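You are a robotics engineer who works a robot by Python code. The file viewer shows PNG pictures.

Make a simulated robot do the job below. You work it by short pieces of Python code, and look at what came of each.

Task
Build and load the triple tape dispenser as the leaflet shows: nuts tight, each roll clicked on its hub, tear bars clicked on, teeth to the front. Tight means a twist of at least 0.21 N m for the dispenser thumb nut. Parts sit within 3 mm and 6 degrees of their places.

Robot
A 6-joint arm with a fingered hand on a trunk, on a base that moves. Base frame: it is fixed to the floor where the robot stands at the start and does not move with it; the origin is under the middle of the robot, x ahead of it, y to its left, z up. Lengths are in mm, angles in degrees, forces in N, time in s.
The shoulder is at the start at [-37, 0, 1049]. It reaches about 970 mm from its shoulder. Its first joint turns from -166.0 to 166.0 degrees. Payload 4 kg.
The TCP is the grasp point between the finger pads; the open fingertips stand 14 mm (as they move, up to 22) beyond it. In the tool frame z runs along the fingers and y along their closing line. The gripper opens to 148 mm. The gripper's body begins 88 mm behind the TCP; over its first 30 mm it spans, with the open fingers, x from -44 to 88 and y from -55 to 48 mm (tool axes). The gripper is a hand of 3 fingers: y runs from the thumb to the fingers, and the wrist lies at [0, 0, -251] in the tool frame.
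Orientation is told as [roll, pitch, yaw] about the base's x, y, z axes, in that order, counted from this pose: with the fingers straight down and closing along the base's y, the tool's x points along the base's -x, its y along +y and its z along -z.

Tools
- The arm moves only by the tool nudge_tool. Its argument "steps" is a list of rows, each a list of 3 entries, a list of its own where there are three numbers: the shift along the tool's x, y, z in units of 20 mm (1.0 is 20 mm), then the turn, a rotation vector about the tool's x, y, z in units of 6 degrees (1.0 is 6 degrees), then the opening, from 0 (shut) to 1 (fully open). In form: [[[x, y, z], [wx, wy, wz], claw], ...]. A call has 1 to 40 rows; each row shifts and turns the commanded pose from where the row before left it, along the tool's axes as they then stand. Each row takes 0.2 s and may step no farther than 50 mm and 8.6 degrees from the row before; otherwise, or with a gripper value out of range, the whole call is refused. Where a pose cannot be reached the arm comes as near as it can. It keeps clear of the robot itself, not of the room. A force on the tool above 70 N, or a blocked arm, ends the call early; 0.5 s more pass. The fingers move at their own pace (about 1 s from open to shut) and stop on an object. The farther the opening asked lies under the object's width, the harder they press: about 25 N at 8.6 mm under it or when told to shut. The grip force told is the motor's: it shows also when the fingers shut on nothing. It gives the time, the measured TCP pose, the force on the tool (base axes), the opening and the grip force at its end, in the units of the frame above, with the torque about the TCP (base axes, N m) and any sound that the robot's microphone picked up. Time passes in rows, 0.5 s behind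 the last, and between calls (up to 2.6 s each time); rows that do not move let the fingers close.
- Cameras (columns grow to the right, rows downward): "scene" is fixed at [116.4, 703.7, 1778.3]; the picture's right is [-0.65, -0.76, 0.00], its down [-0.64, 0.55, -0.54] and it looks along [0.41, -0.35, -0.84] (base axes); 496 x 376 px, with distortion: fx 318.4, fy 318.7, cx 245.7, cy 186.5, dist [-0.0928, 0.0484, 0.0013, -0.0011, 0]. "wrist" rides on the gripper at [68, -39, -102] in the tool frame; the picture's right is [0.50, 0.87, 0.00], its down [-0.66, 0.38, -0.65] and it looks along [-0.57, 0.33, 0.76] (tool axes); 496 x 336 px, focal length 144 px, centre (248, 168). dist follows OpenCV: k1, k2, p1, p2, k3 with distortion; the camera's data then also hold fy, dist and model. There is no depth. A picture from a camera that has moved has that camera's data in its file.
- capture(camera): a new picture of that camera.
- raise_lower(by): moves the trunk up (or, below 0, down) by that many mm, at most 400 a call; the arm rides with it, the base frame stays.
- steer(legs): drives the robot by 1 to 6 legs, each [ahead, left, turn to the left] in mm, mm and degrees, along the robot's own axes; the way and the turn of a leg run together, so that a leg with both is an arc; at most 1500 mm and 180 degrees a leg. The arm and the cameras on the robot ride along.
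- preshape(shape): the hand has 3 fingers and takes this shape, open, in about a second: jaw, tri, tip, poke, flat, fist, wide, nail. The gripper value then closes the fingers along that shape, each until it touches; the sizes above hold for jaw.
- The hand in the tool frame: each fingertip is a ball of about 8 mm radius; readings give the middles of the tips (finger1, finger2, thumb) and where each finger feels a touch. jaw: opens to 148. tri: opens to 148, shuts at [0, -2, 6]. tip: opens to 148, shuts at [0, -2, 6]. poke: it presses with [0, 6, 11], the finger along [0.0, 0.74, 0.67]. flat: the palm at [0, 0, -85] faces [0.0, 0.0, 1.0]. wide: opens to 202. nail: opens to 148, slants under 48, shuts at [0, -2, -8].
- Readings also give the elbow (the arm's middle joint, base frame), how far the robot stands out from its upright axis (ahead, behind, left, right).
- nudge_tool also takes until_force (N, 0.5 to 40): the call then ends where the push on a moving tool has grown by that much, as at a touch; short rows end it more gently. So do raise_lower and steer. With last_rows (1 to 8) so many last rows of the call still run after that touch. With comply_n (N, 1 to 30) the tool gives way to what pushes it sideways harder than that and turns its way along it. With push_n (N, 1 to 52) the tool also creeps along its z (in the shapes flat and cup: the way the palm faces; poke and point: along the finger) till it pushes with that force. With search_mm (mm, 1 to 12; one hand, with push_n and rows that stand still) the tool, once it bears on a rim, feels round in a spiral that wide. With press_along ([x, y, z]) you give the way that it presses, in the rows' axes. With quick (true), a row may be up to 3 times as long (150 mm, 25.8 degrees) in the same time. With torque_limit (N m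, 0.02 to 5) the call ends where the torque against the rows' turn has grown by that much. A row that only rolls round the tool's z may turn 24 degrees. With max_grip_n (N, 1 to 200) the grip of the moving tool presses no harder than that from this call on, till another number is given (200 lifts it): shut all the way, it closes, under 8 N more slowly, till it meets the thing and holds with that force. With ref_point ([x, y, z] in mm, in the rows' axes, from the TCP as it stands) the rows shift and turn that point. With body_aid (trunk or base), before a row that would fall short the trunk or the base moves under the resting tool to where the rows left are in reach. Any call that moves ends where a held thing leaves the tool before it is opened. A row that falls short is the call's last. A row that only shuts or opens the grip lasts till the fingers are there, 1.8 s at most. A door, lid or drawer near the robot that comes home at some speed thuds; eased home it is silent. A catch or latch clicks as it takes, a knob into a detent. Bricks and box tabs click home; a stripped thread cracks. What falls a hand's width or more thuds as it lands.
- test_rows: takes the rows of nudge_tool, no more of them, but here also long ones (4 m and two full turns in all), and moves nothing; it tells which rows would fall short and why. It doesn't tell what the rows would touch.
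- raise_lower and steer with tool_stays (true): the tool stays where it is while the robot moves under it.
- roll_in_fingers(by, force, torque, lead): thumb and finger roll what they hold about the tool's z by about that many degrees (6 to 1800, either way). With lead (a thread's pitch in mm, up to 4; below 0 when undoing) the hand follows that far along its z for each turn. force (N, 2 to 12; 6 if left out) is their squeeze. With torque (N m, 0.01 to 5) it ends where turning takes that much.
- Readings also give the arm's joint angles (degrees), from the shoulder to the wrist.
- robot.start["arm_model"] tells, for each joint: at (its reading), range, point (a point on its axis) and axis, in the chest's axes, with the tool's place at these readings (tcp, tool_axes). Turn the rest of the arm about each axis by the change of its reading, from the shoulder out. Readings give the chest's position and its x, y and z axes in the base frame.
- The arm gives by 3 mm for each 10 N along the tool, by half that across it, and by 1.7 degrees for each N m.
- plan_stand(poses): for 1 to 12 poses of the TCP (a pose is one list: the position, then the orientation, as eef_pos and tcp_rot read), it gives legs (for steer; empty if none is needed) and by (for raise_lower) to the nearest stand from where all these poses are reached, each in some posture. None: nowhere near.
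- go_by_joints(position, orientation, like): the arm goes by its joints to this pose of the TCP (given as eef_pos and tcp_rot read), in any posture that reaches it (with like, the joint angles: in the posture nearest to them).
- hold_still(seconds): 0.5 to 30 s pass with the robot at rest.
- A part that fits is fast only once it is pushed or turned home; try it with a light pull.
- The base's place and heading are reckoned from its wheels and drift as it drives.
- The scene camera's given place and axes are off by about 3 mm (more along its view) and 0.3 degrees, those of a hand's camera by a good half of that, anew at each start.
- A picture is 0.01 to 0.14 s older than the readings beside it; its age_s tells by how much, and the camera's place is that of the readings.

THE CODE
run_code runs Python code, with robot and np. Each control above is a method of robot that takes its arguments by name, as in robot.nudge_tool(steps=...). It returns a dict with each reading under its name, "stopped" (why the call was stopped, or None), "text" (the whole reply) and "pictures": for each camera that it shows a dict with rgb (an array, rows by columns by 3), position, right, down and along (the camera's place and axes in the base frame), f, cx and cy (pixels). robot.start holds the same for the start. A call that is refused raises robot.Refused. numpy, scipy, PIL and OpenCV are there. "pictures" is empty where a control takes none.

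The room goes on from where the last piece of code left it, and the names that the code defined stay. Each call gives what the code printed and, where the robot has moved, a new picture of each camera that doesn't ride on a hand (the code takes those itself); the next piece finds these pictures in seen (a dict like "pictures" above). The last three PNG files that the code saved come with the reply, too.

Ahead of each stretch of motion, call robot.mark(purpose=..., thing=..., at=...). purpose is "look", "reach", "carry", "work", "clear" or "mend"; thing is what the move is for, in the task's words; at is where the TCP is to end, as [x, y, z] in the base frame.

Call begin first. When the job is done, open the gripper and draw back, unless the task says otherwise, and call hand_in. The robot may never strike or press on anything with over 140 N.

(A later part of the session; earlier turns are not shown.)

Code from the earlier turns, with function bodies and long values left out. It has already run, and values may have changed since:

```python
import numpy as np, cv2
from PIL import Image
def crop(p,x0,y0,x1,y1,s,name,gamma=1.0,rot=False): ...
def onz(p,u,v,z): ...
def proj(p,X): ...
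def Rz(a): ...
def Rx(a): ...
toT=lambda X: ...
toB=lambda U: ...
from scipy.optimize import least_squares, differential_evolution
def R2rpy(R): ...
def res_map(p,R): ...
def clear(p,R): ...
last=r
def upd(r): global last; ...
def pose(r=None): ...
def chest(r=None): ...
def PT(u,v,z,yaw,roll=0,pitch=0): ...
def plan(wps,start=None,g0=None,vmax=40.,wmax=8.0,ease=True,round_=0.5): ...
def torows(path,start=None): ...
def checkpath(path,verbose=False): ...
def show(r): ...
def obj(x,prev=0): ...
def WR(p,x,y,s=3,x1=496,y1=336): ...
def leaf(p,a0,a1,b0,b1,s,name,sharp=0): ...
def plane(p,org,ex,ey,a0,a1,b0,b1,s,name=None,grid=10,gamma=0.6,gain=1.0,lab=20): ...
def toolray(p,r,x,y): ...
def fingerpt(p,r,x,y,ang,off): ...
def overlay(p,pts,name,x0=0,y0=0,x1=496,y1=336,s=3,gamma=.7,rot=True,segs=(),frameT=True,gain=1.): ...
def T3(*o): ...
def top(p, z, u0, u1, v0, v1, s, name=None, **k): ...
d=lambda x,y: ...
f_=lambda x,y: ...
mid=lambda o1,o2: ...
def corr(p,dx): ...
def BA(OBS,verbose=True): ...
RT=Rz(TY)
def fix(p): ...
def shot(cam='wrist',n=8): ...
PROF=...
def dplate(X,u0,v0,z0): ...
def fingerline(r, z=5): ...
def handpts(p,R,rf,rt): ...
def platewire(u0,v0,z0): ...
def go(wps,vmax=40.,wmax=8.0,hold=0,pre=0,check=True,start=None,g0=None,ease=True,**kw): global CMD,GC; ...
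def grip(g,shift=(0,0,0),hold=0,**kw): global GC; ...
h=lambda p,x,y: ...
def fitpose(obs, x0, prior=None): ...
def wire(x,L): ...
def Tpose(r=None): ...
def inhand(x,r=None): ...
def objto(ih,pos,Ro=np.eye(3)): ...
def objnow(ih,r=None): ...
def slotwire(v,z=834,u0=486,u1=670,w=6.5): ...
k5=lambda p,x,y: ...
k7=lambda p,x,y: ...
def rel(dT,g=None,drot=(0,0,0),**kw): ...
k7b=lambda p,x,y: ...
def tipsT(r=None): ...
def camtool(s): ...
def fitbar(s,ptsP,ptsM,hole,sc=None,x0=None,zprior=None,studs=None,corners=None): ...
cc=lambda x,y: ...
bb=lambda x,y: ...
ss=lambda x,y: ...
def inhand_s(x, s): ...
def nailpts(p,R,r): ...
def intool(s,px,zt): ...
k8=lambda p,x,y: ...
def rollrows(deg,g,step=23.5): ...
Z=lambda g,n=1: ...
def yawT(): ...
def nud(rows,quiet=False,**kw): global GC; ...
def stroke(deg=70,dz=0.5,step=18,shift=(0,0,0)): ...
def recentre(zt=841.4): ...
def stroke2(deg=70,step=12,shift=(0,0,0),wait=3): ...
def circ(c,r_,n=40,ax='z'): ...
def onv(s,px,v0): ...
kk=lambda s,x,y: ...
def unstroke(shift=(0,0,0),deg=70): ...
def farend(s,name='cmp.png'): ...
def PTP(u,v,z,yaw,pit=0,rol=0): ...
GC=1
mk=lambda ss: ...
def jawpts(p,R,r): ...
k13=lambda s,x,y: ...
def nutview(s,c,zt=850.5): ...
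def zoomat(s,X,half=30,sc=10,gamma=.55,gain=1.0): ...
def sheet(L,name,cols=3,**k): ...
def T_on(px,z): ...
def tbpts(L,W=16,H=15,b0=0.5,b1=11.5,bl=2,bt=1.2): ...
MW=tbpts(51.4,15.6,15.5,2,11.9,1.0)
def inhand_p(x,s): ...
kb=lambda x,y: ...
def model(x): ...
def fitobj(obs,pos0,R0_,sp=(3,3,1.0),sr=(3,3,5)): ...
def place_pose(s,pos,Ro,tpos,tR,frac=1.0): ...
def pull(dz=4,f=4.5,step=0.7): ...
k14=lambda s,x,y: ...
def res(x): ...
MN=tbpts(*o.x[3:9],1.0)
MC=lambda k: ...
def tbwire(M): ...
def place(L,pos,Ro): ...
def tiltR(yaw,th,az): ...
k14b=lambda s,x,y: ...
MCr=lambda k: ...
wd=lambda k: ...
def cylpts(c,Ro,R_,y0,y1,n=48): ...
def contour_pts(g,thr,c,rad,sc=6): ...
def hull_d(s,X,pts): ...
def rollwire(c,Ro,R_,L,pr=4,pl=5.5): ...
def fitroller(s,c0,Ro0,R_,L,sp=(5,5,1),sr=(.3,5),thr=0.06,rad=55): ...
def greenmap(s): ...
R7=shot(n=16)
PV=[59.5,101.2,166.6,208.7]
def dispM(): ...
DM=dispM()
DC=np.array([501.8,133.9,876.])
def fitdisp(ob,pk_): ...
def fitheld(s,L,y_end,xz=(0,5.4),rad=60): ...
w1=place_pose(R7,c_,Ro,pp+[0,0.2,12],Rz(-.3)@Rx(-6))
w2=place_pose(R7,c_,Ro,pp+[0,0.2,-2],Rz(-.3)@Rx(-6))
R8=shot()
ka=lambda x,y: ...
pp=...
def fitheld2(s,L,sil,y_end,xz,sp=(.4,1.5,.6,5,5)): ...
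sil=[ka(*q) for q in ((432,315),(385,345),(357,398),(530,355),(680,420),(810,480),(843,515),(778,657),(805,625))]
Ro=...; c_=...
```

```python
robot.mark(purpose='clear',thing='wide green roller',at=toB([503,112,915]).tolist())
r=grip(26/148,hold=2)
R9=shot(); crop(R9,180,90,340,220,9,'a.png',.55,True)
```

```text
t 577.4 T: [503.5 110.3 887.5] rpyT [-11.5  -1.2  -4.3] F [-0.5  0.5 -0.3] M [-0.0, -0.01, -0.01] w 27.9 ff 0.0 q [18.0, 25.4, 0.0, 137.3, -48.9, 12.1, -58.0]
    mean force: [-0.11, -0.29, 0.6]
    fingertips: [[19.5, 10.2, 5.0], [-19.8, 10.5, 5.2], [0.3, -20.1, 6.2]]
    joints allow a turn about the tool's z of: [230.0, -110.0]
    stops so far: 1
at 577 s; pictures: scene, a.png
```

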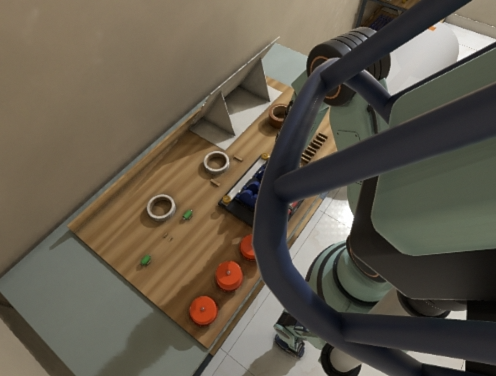

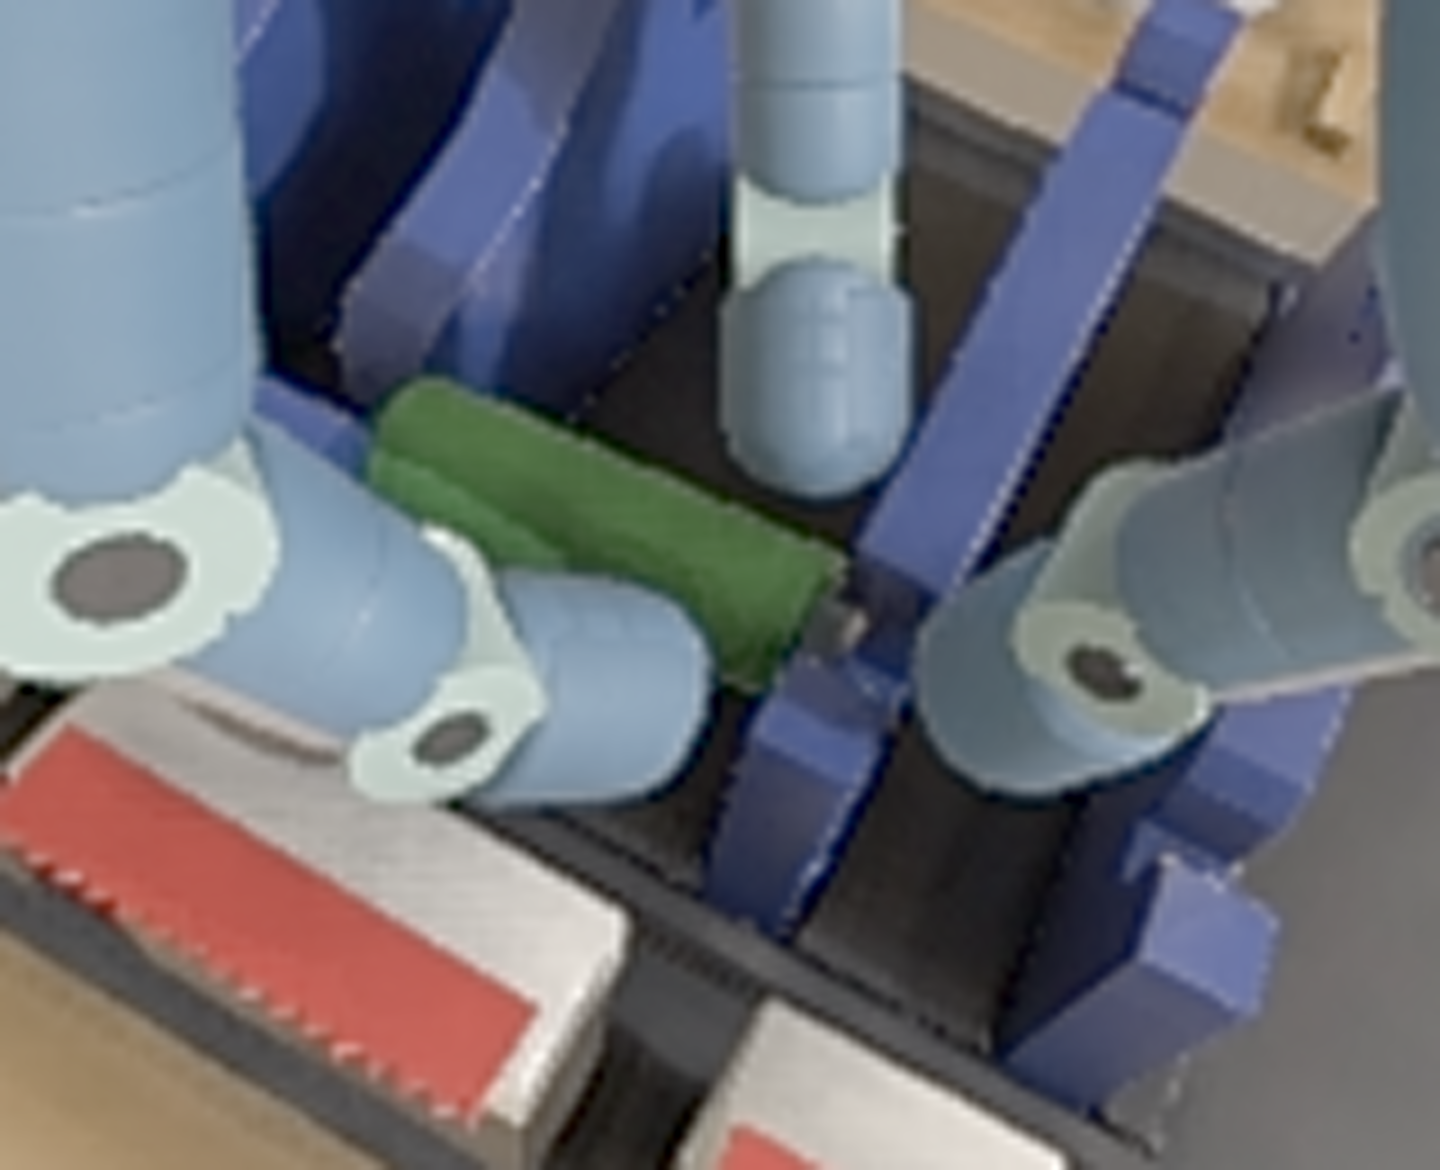

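```python
ka=lambda x,y: WR(R9,x,y,9,340,220)
pp,Rp_=fitdisp([('P2fl',(745,733)),('P2fr',(850,783)),('P1fl',(1140,957)),('P1fr',(1255,1012)),('P1br',(1277,915)),('P1bl',(1167,855)),('WTb+',(628,915)),('WRb-',(70,722)),('WRb+',(538,1005)),('RTb-',(772,1000)),('P2nl',(858,552)),('P2nr',(955,595))],ka)
def fitseated(s,sil,L,pp,dv=0):
    pts=np.array([q[1:] for q in sil])
    mk=lambda x:(pp+[x[3],dv+x[0],x[1]],Rx(x[2]))
    f=lambda x: np.r_[hull_d(s,cylpts(*mk(x),9,-L/2,L/2),pts),x[3]*.3/.4,x[2]*.3/15]
    o=least_squares(f,[0,-10,0,0],jac=lambda x:np.stack([(f(x+e*.05)-f(x-e*.05))/.1 for e in np.eye(4)],1))
    print('dv,dz,slope,du',o.x.round(1),o.fun.round(1)); return mk(o.x)
sil=[ka(*q) for q in ((432,378),(390,405),(372,460),(550,425),(700,495),(835,552),(848,575),(760,692))]
for L_ in (50,51.5): c_,Ro=fitseated(R9,sil,L_,pp)
segs=rollwire(pp+[0,0,-12],np.eye(3),9,51)
for v_ in (107.2,160.6): segs.append(np.c_[PROF[:7,0]+573.6,np.full(7,v_),PROF[:7,1]+826]-DC+pp)
_=overlay(R9,[],'a.png',220,110,320,200,14,.5,segs=segs)
```

```text
pos [502.4 132.3 878.8] rpy [ 0.1 -1.5 -0.3] sd [0.1 0.1 0.3 0.2 0.3 0.1] rms 0.98
dv,dz,slope,du [-1.6 -7.3 -6.4 -0.3] [-0.  -0.8  0.2  0.4  0.7  0.4 -0.6  0.9 -0.2 -0.1]
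dv,dz,slope,du [-1.3 -8.5 -7.1  0.3] [-0.1 -0.5  0.5  0.1  0.5  0.3 -0.1  0.8  0.2 -0.1]
at 577 s; pictures: a.png
```

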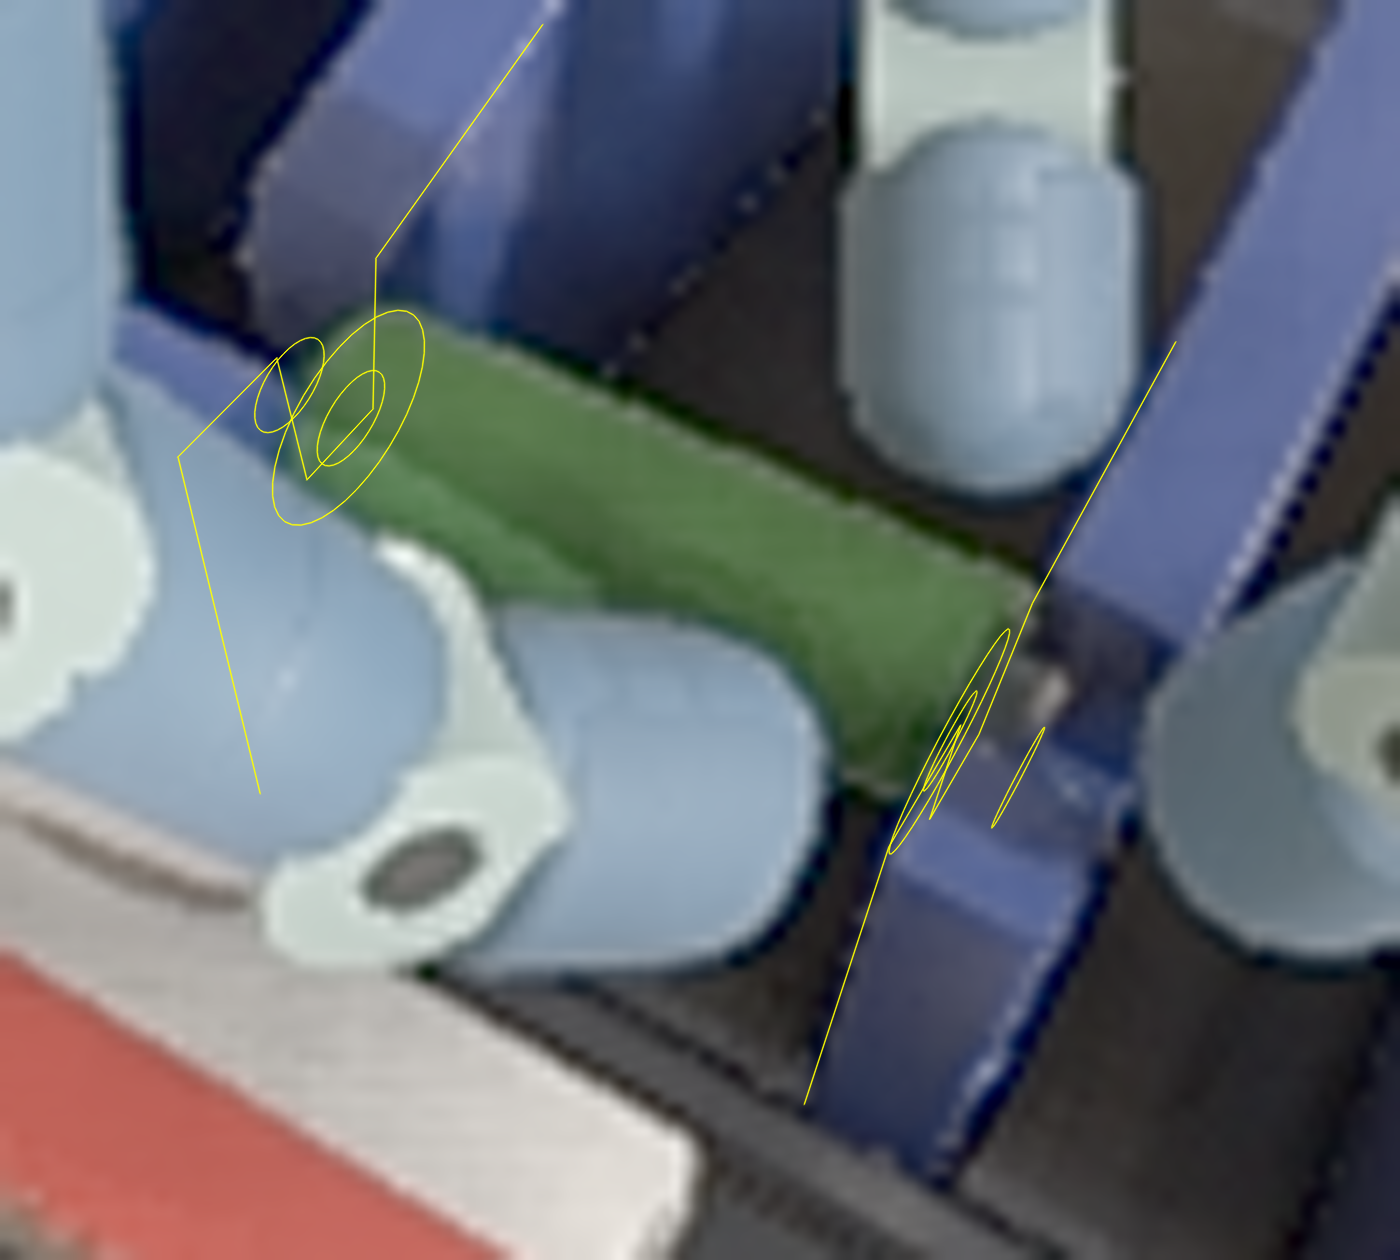

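```python
robot.mark(purpose='work',thing='wide green roller: press it down into its notches',at=toB([502.5,124,887]).tolist())
r=go([PTP(502.8,114,897,-3,-1,-10)+(22/148,),PTP(502.6,124,899,-2,0,-8)+(2/148,)],vmax=5,hold=2,max_grip_n=8)
r=go([rel([0,0,-16])],vmax=3,until_force=4)
R10=shot(); crop(R10,180,90,340,220,9,'a.png',.55,True); print(tipsT())
```

```text
rows 6 ik err 0.0 qmin [ 18.3  23.1 137.2 -46.4  11.8 -83.3] qmax [ 18.8  24.9 137.8 -26.3  13.3 -61.2]
t 579.4 T: [499.2 122.  899.6] rpyT [-7.9  0.2 -2.1] F [1.2 0.7 0.5] M [-0.01, -0.01, -0.01] w 0.1 ff 7.9 q [18.4, 22.9, 0.0, 137.1, -25.1, 14.0, -84.5]
    mean force: [-0.09, 0.02, 0.03]
    fingertips: [[6.4, 4.7, 6.5], [-7.0, 4.3, 5.6], [0.7, -6.0, 6.3]]
    joints allow a turn about the tool's z of: [260.0, -90.0]
    stops so far: 1
rows 7 ik err 0.0 qmin [ 18.7  23.2 137.1 -31.   11.5 -84.1] qmax [ 18.8  25.8 137.2 -25.8  13.6 -78.7]
t 581.0 T: [499.3 124.2 892.6] rpyT [-7.9  0.2 -2.1] F [-0.7 -0.8  0.8] M [-0.03, 0.01, -0.02] w 0.1 ff 8.2 q [18.3, 24.4, 0.0, 137.0, -27.8, 12.7, -81.6]
    fingertips: [[6.4, 4.7, 6.5], [-4.9, 3.4, 6.5], [0.0, -5.7, 6.4]]
    joints allow a turn about the tool's z of: [250.0, -90.0]
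    stops so far: 1
    stopped in row 5: the force on the tool changed by as much as was asked; the commanded pose now lies on the row's line, as far along as the tool got
[[493.1 128.2 885.5]
 [504.3 126.5 885.7]
 [499.1 117.6 887. ]]
at 582 s; pictures: scene, a.png
```

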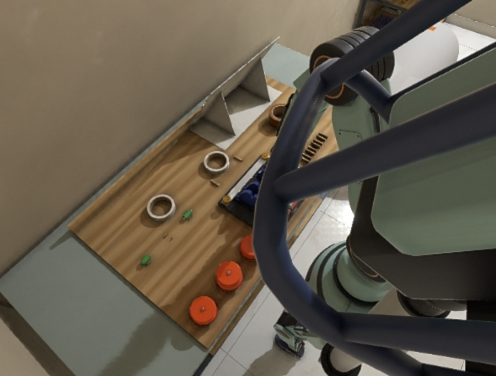

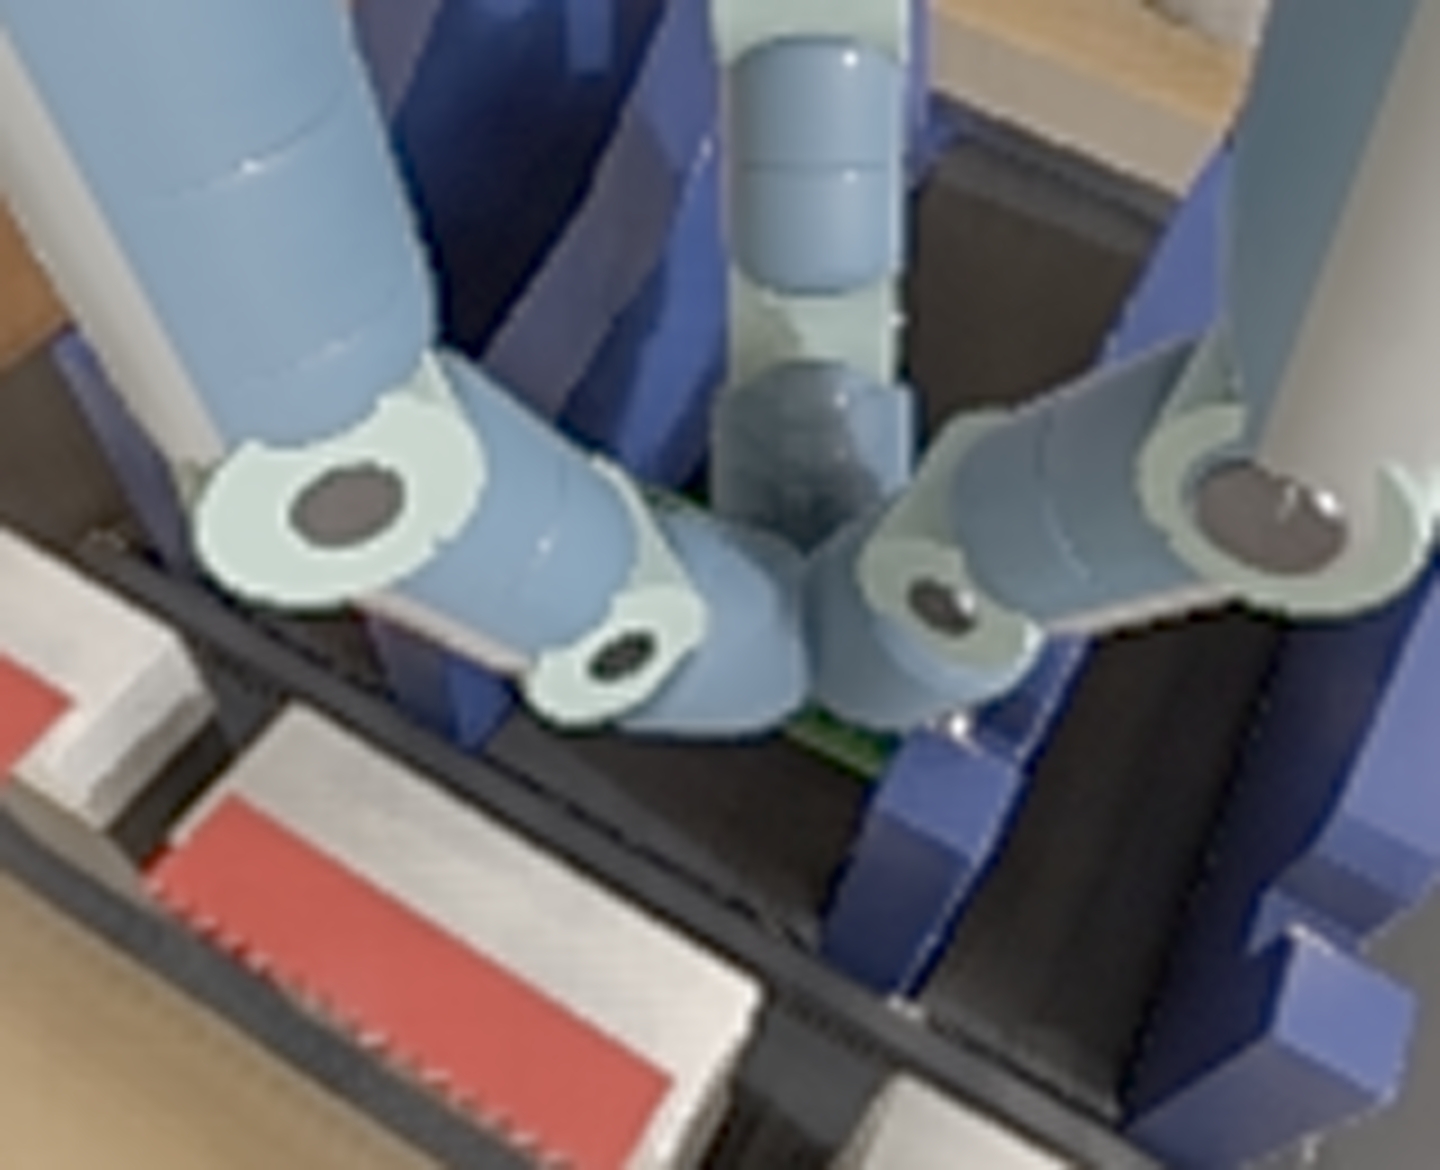

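```python
z0=Tpose()[0][2]
r=go([rel([1.5,-2,-1]),rel([1.5,-2,-8])],vmax=1.5,until_force=10)
R11=shot(); print(tipsT(),camtool(R11)[0],camtool(R10)[0])
a=zoomat(R10,(501.8,110,870),25,14,.55)[0]; b=zoomat(R11,(501.8,110,870),25,14,.55)[0]; Image.fromarray(np.hstack([a,b])).save('a.png')
```

```text
rows 8 ik err 0.0 qmin [ 18.5  24.2 136.9 -30.2  11.8 -82.1] qmax [ 18.7  25.7 137.2 -27.6  12.8 -79.4]
t 585.9 T: [502.  121.9 887.1] rpyT [-7.9  0.2 -2.1] F [-0.4  0.1  3.8] M [0.01, 0.01, 0.01] w 0.1 ff 8.1 q [18.4, 25.2, 0.0, 136.7, -28.7, 12.3, -80.8]
    fingertips: [[6.4, 4.7, 6.5], [-6.0, 2.9, 6.1], [0.0, -5.7, 6.4]]
    joints allow a turn about the tool's z of: [250.0, -90.0]
    stops so far: 1
    stopped in row 8: the force on the tool changed by as much as was asked; the commanded pose now lies on the row's line, as far along as the tool got
[[495.7 125.9 880. ]
 [508.  123.7 880.6]
 [501.7 115.4 881.5]] [502.2 121.6 887.4] [500.5 123.1 892.1]
at 586 s; pictures: scene, a.png
```

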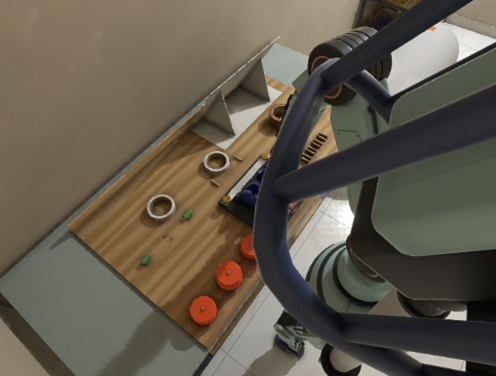

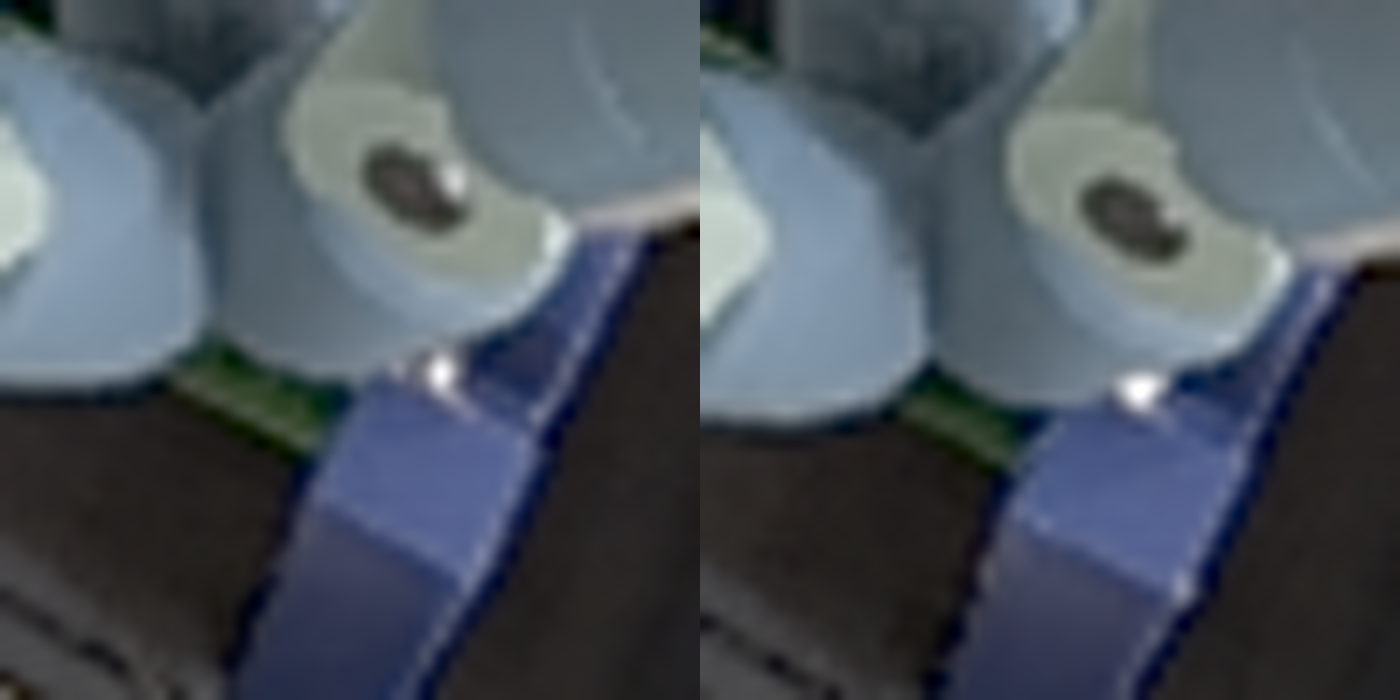

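```python
robot.mark(purpose='reach',thing='narrow green roller',at=toB([735.3,374.5,824.5]).tolist())
r=go([PTP(503,124,905,-2,0,-6)+(8/148,),PTP(520,150,945,-1,0,-3)+(50/148,),PTP(650,300,935,0)+(66/148,),PTP(728,368,880,0),PTP(735.3,374.5,845,0)],vmax=42,hold=1)
R12=shot(); c_,Ro=fitroller(R12,[735.3,364,818],np.eye(3),9,28,thr=0.08,rad=40); print(camtool(R12)[0])
_=overlay(R12,[],'a.png',180,90,330,210,9,.8,segs=rollwire(c_,Ro,9,28))
S9=shot('scene',8); crop(S9,220,140,320,240,10,'s.png',.6)
```

```text
rows 12 ik err 0.0 qmin [ -12.5   16.5   91.5  -14.1   15.2 -104.7] qmax [ 19.8  47.9 136.5  -1.1  37.9 -78.6]
t 588.6 T: [735.9 374.5 844.4] rpyT [-0.2  0.  -0.1] F [0.4 0.4 0. ] M [0.0, 0.0, -0.01] w 65.1 ff 0.0 q [-12.6, 48.1, 0.0, 90.9, -2.2, 36.1, -78.2]
    fingertips: [[35.2, 19.6, 5.9], [-35.2, 20.2, 5.8], [0.4, -41.6, 6.4]]
    joints allow a turn about the tool's z of: [250.0, -90.0]
    stops so far: 1
roller [735.  364.8 818.3] [-0.1  0.   2.5]
[736.  374.  845.6]
at 589 s; pictures: scene, a.png, s.png
```

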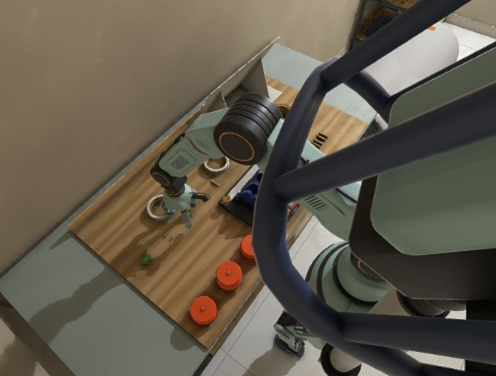

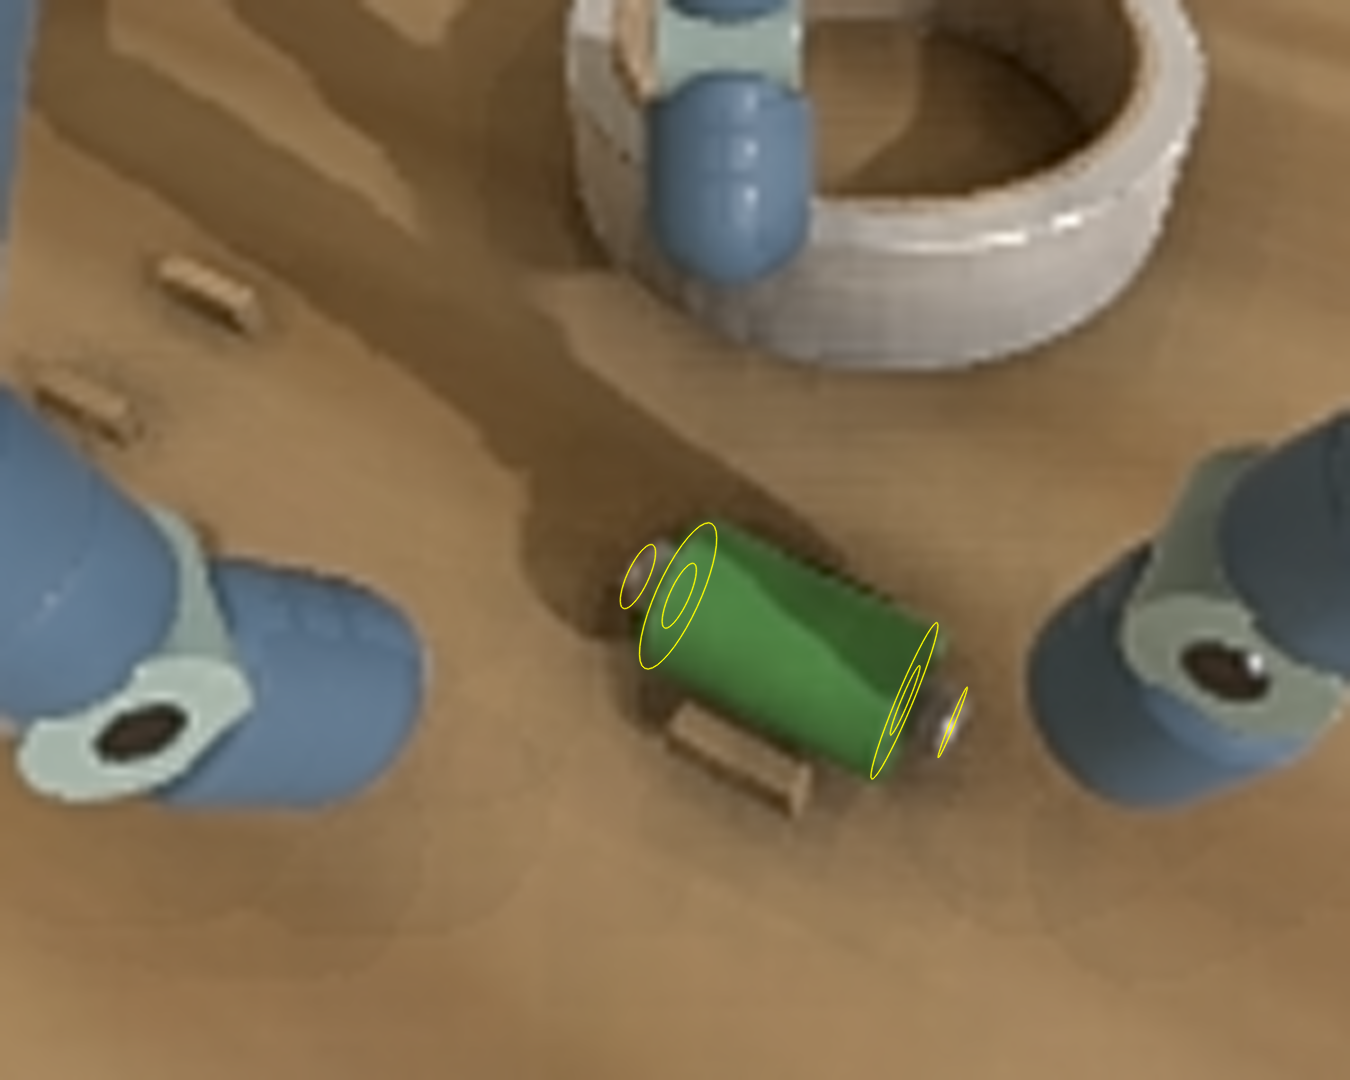

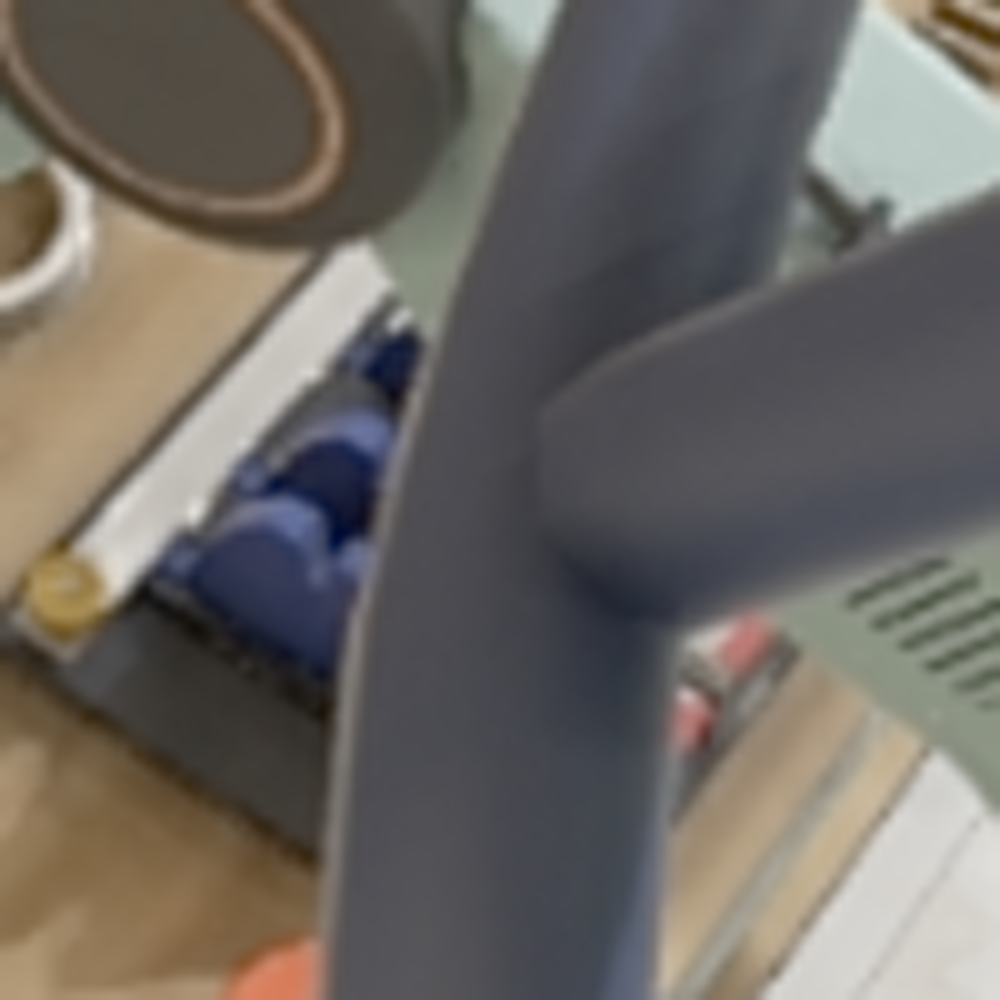

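```python
crop(R12,170,160,310,260,10,'a.png',.8,True)
def fitcircle(P_):
    P_=np.array(P_)[:,:2]; A_=np.c_[2*P_,np.ones(len(P_))]; x=np.linalg.lstsq(A_,(P_**2).sum(1),rcond=None)[0]
    R_=np.sqrt(x[2]+x[0]**2+x[1]**2); return x[:2],R_,np.abs(np.linalg.norm(P_-x[:2],axis=1)-R_).max()
k9=lambda s,x,y: WR(s,x,y,9,330,210)
print(fitcircle([toT(onz(*k9(R12,*q),809)) for q in ((620,250),(700,320),(800,360),(900,372),(1000,360),(1080,320),(1140,255))]))
```

```text
(array([824.2, 397.5]), np.float64(44.80470128403805), np.float64(0.3969785798260759))
at 589 s; pictures: a.png
```

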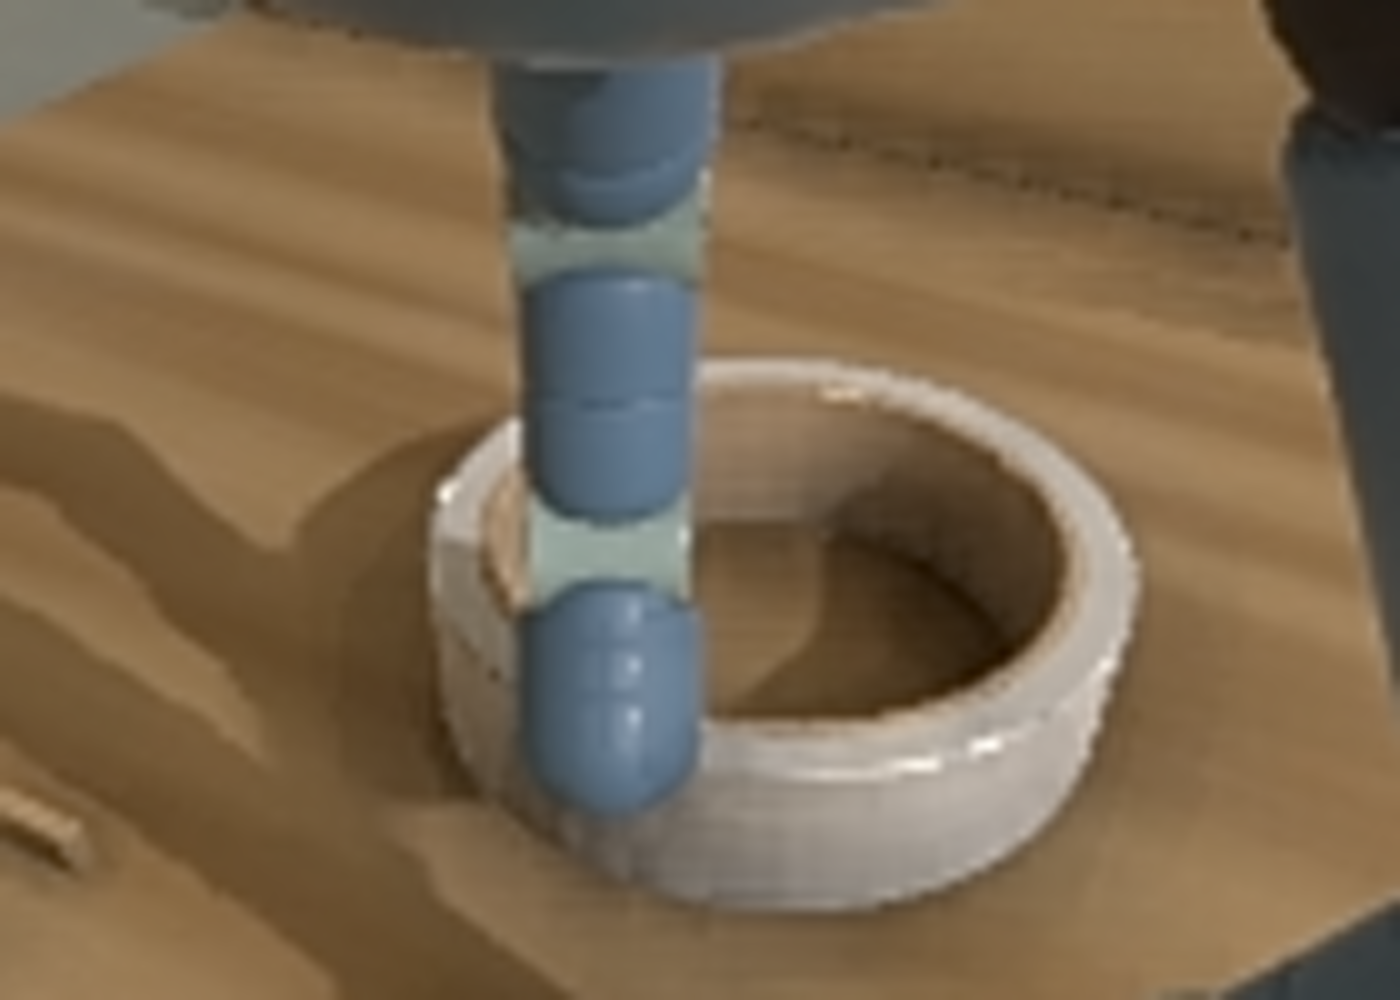

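```python
import inspect
print(Tpose())
```

```text
(array([735.9, 374.5, 844.4]), array([[-1.,  0., -0.],
       [ 0.,  1., -0.],
       [ 0., -0., -1.]]))
at 589 s; pictures: none, as the robot has not moved
```

```python
s=shot('wrist'); sc=shot('scene')
crop(s,0,0,496,336,3,'w.png',gamma=0.7,rot=True)
crop(sc,0,0,496,376,3,'sc.png',gamma=0.8)
```

```text
at 589 s; pictures: w.png, sc.png
```

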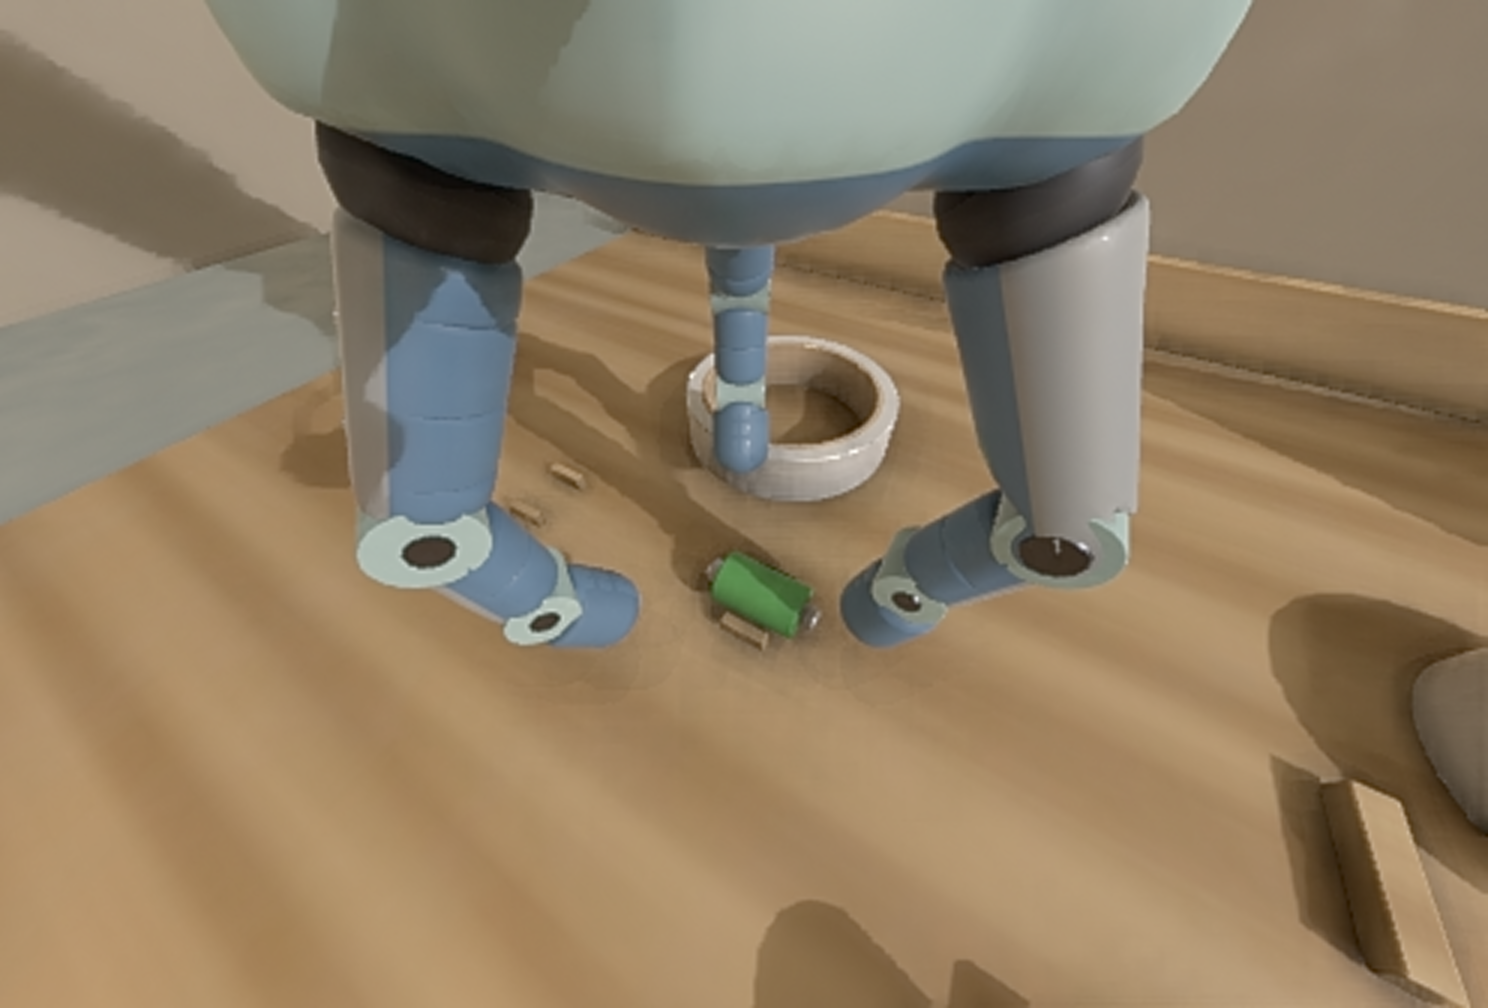

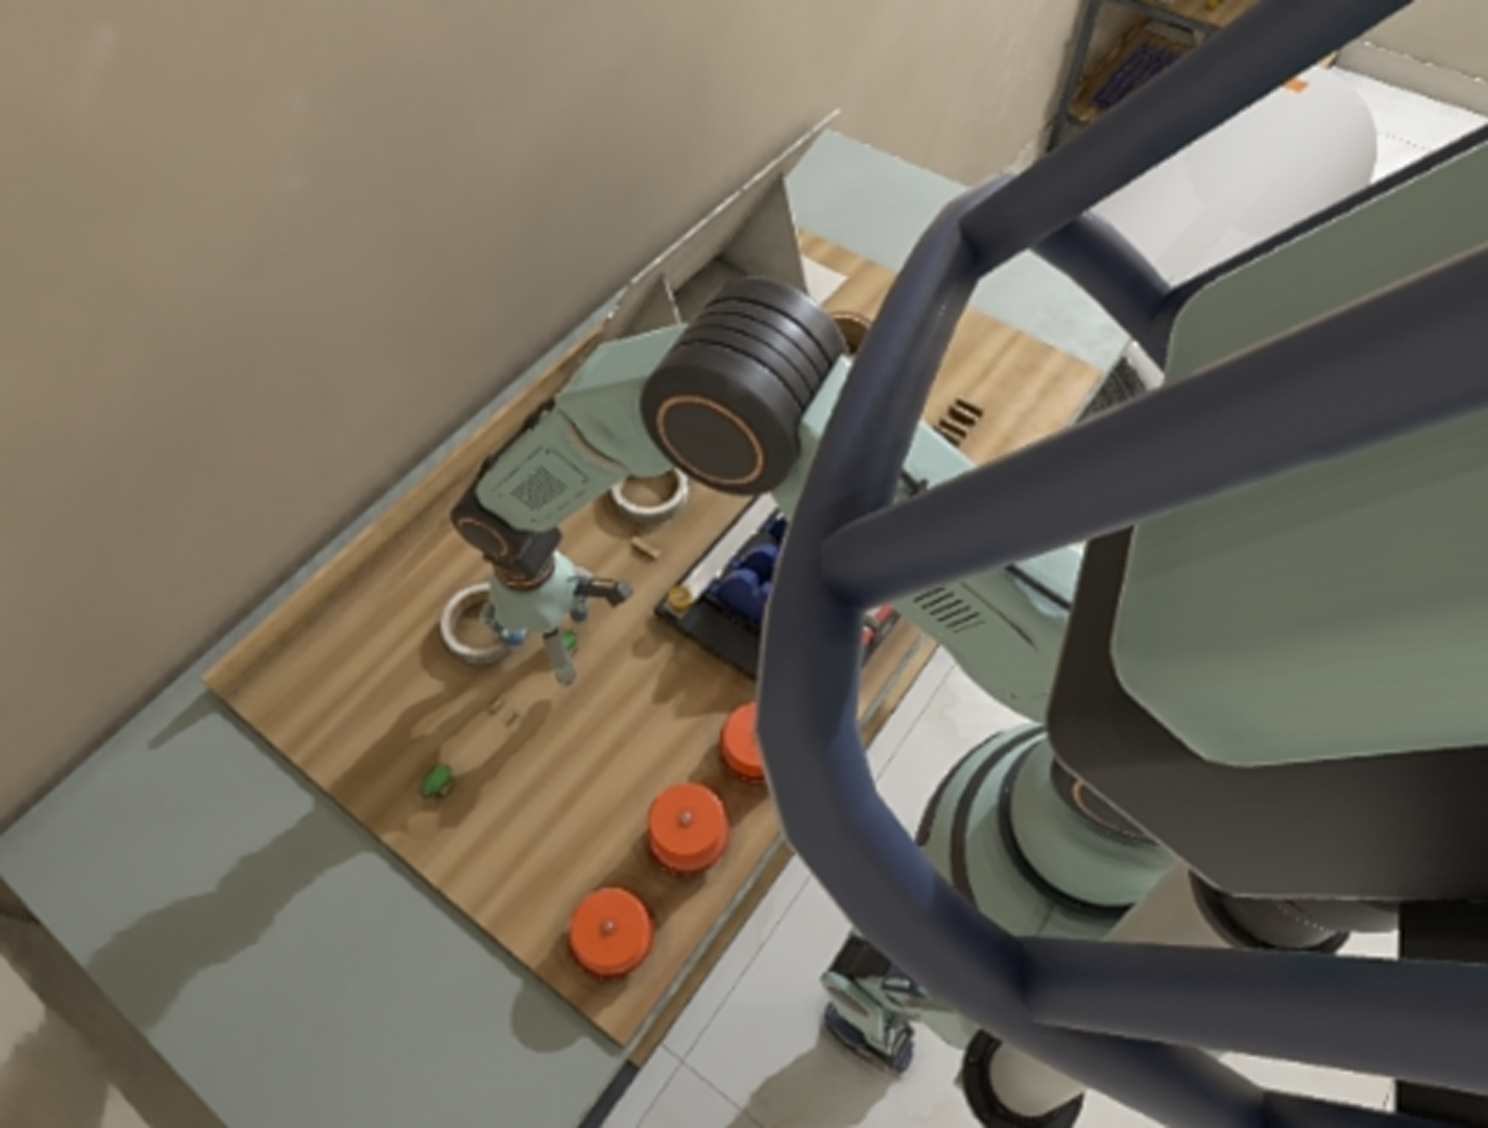

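```python
print(tipsT(), last['gripper_width'],GC)
```

```text
[[700.8 394.2 838.4]
 [771.2 394.7 838.5]
 [735.5 332.9 838.1]] 65.1 0.44594594594594594
at 589 s; pictures: none, as the robot has not moved
```

```python
cN,RN=fitroller(s,[735,364.8,818],np.eye(3),9,28,thr=0.08)
overlay(s,[],'w.png',180,90,330,210,9,0.7,segs=rollwire(cN,RN,9,28)+[circ([824.2,397.5,833],45)])
print(camtool(s)[0])
```

```text
roller [735.1 364.8 818.2] [-0.1  0.   2.1]
[736.  374.  845.6]
at 589 s; pictures: w.png
```

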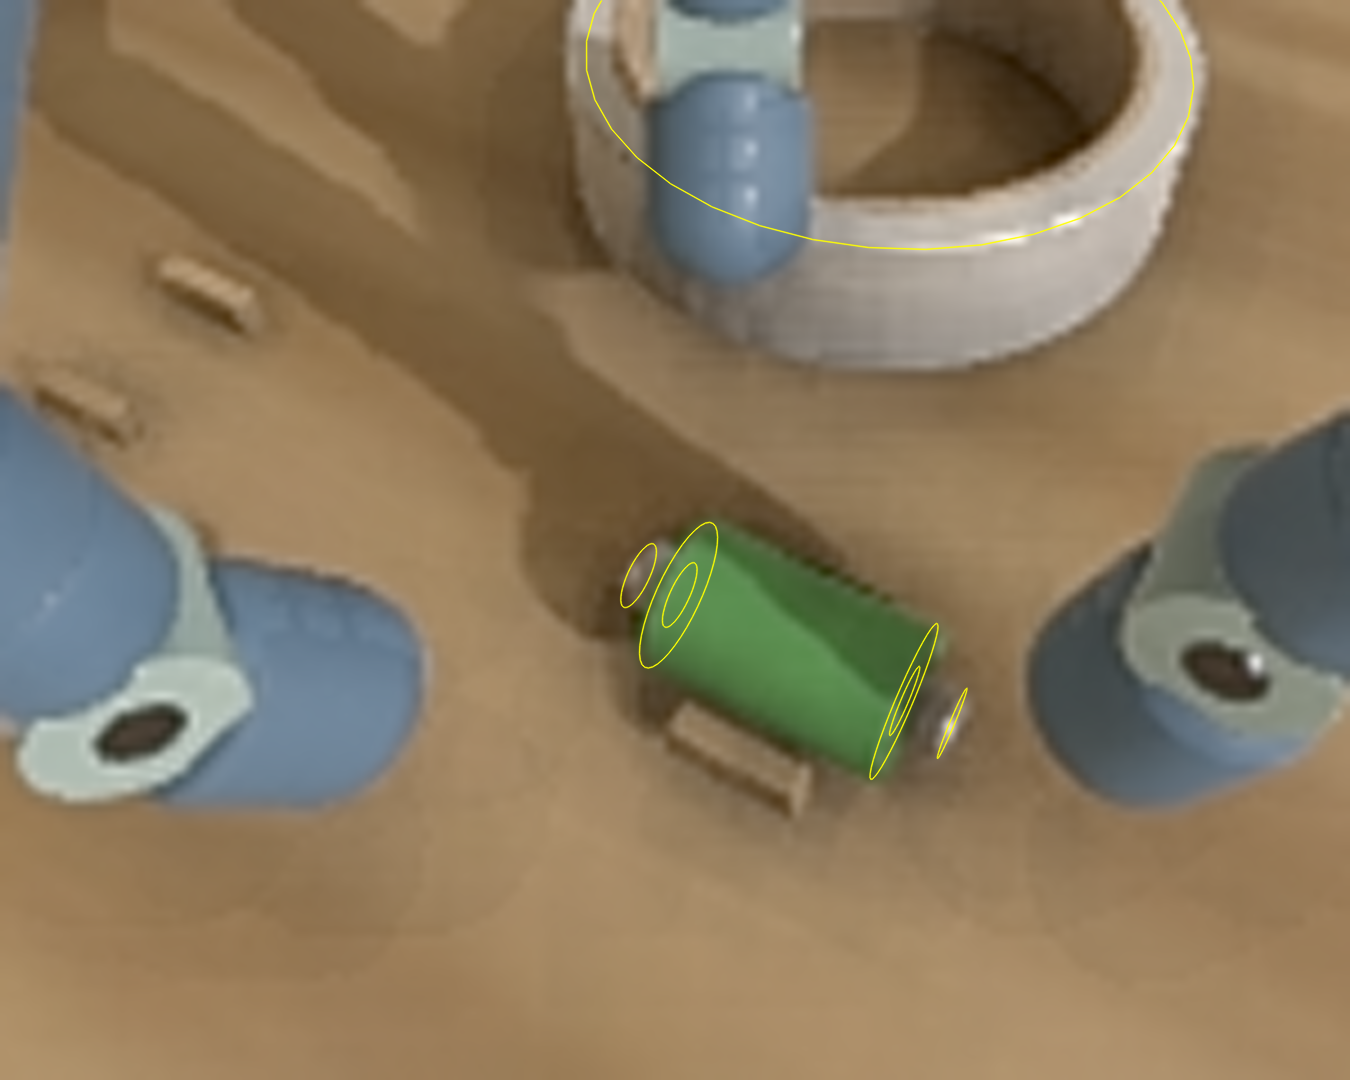

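```python
robot.mark(purpose="reach",thing="narrow roller",at=toB([735.1,375,824.5]).tolist())
g=31/148
r=go([PT(735.2,362,843,0)+(g,),PT(735.1,356,838,0)+(g,),PT(735.1,356,828.3,0)+(g,)],vmax=8,hold=1,until_force=4)
print(tipsT())
s=shot(); cN,RN=fitroller(s,cN,RN,9,28,thr=0.08)
overlay(s,[],'w.png',180,90,330,210,9,0.7,segs=rollwire(cN,RN,9,28)+[circ([824.2,397.5,833],45)])
```

```text
rows 5 ik err 0.0 qmin [-12.1  47.8  91.6  -2.1  33.7 -80.6] qmax [-10.6  49.4  92.1  -1.7  35.5 -78.7]
t 590.3 T: [736.  356.3 827.3] rpyT [-0.2 -0.1 -0.1] F [-0.4 -0.5  0.1] M [-0.0, -0.01, 0.01] w 30.5 ff 0.1 q [-10.6, 49.5, 0.0, 91.4, -2.0, 34.0, -80.2]
    fingertips: [[19.8, 12.1, 5.7], [-19.4, 11.7, 5.7], [-0.1, -23.5, 5.6]]
    joints allow a turn about the tool's z of: [250.0, -90.0]
    stops so far: 1
[[716.2 368.4 821.5]
 [755.4 367.9 821.6]
 [736.1 332.7 821.8]]
roller [735.  363.4 819.1] [-0.1  0.   1.9]
at 590 s; pictures: scene, w.png
```

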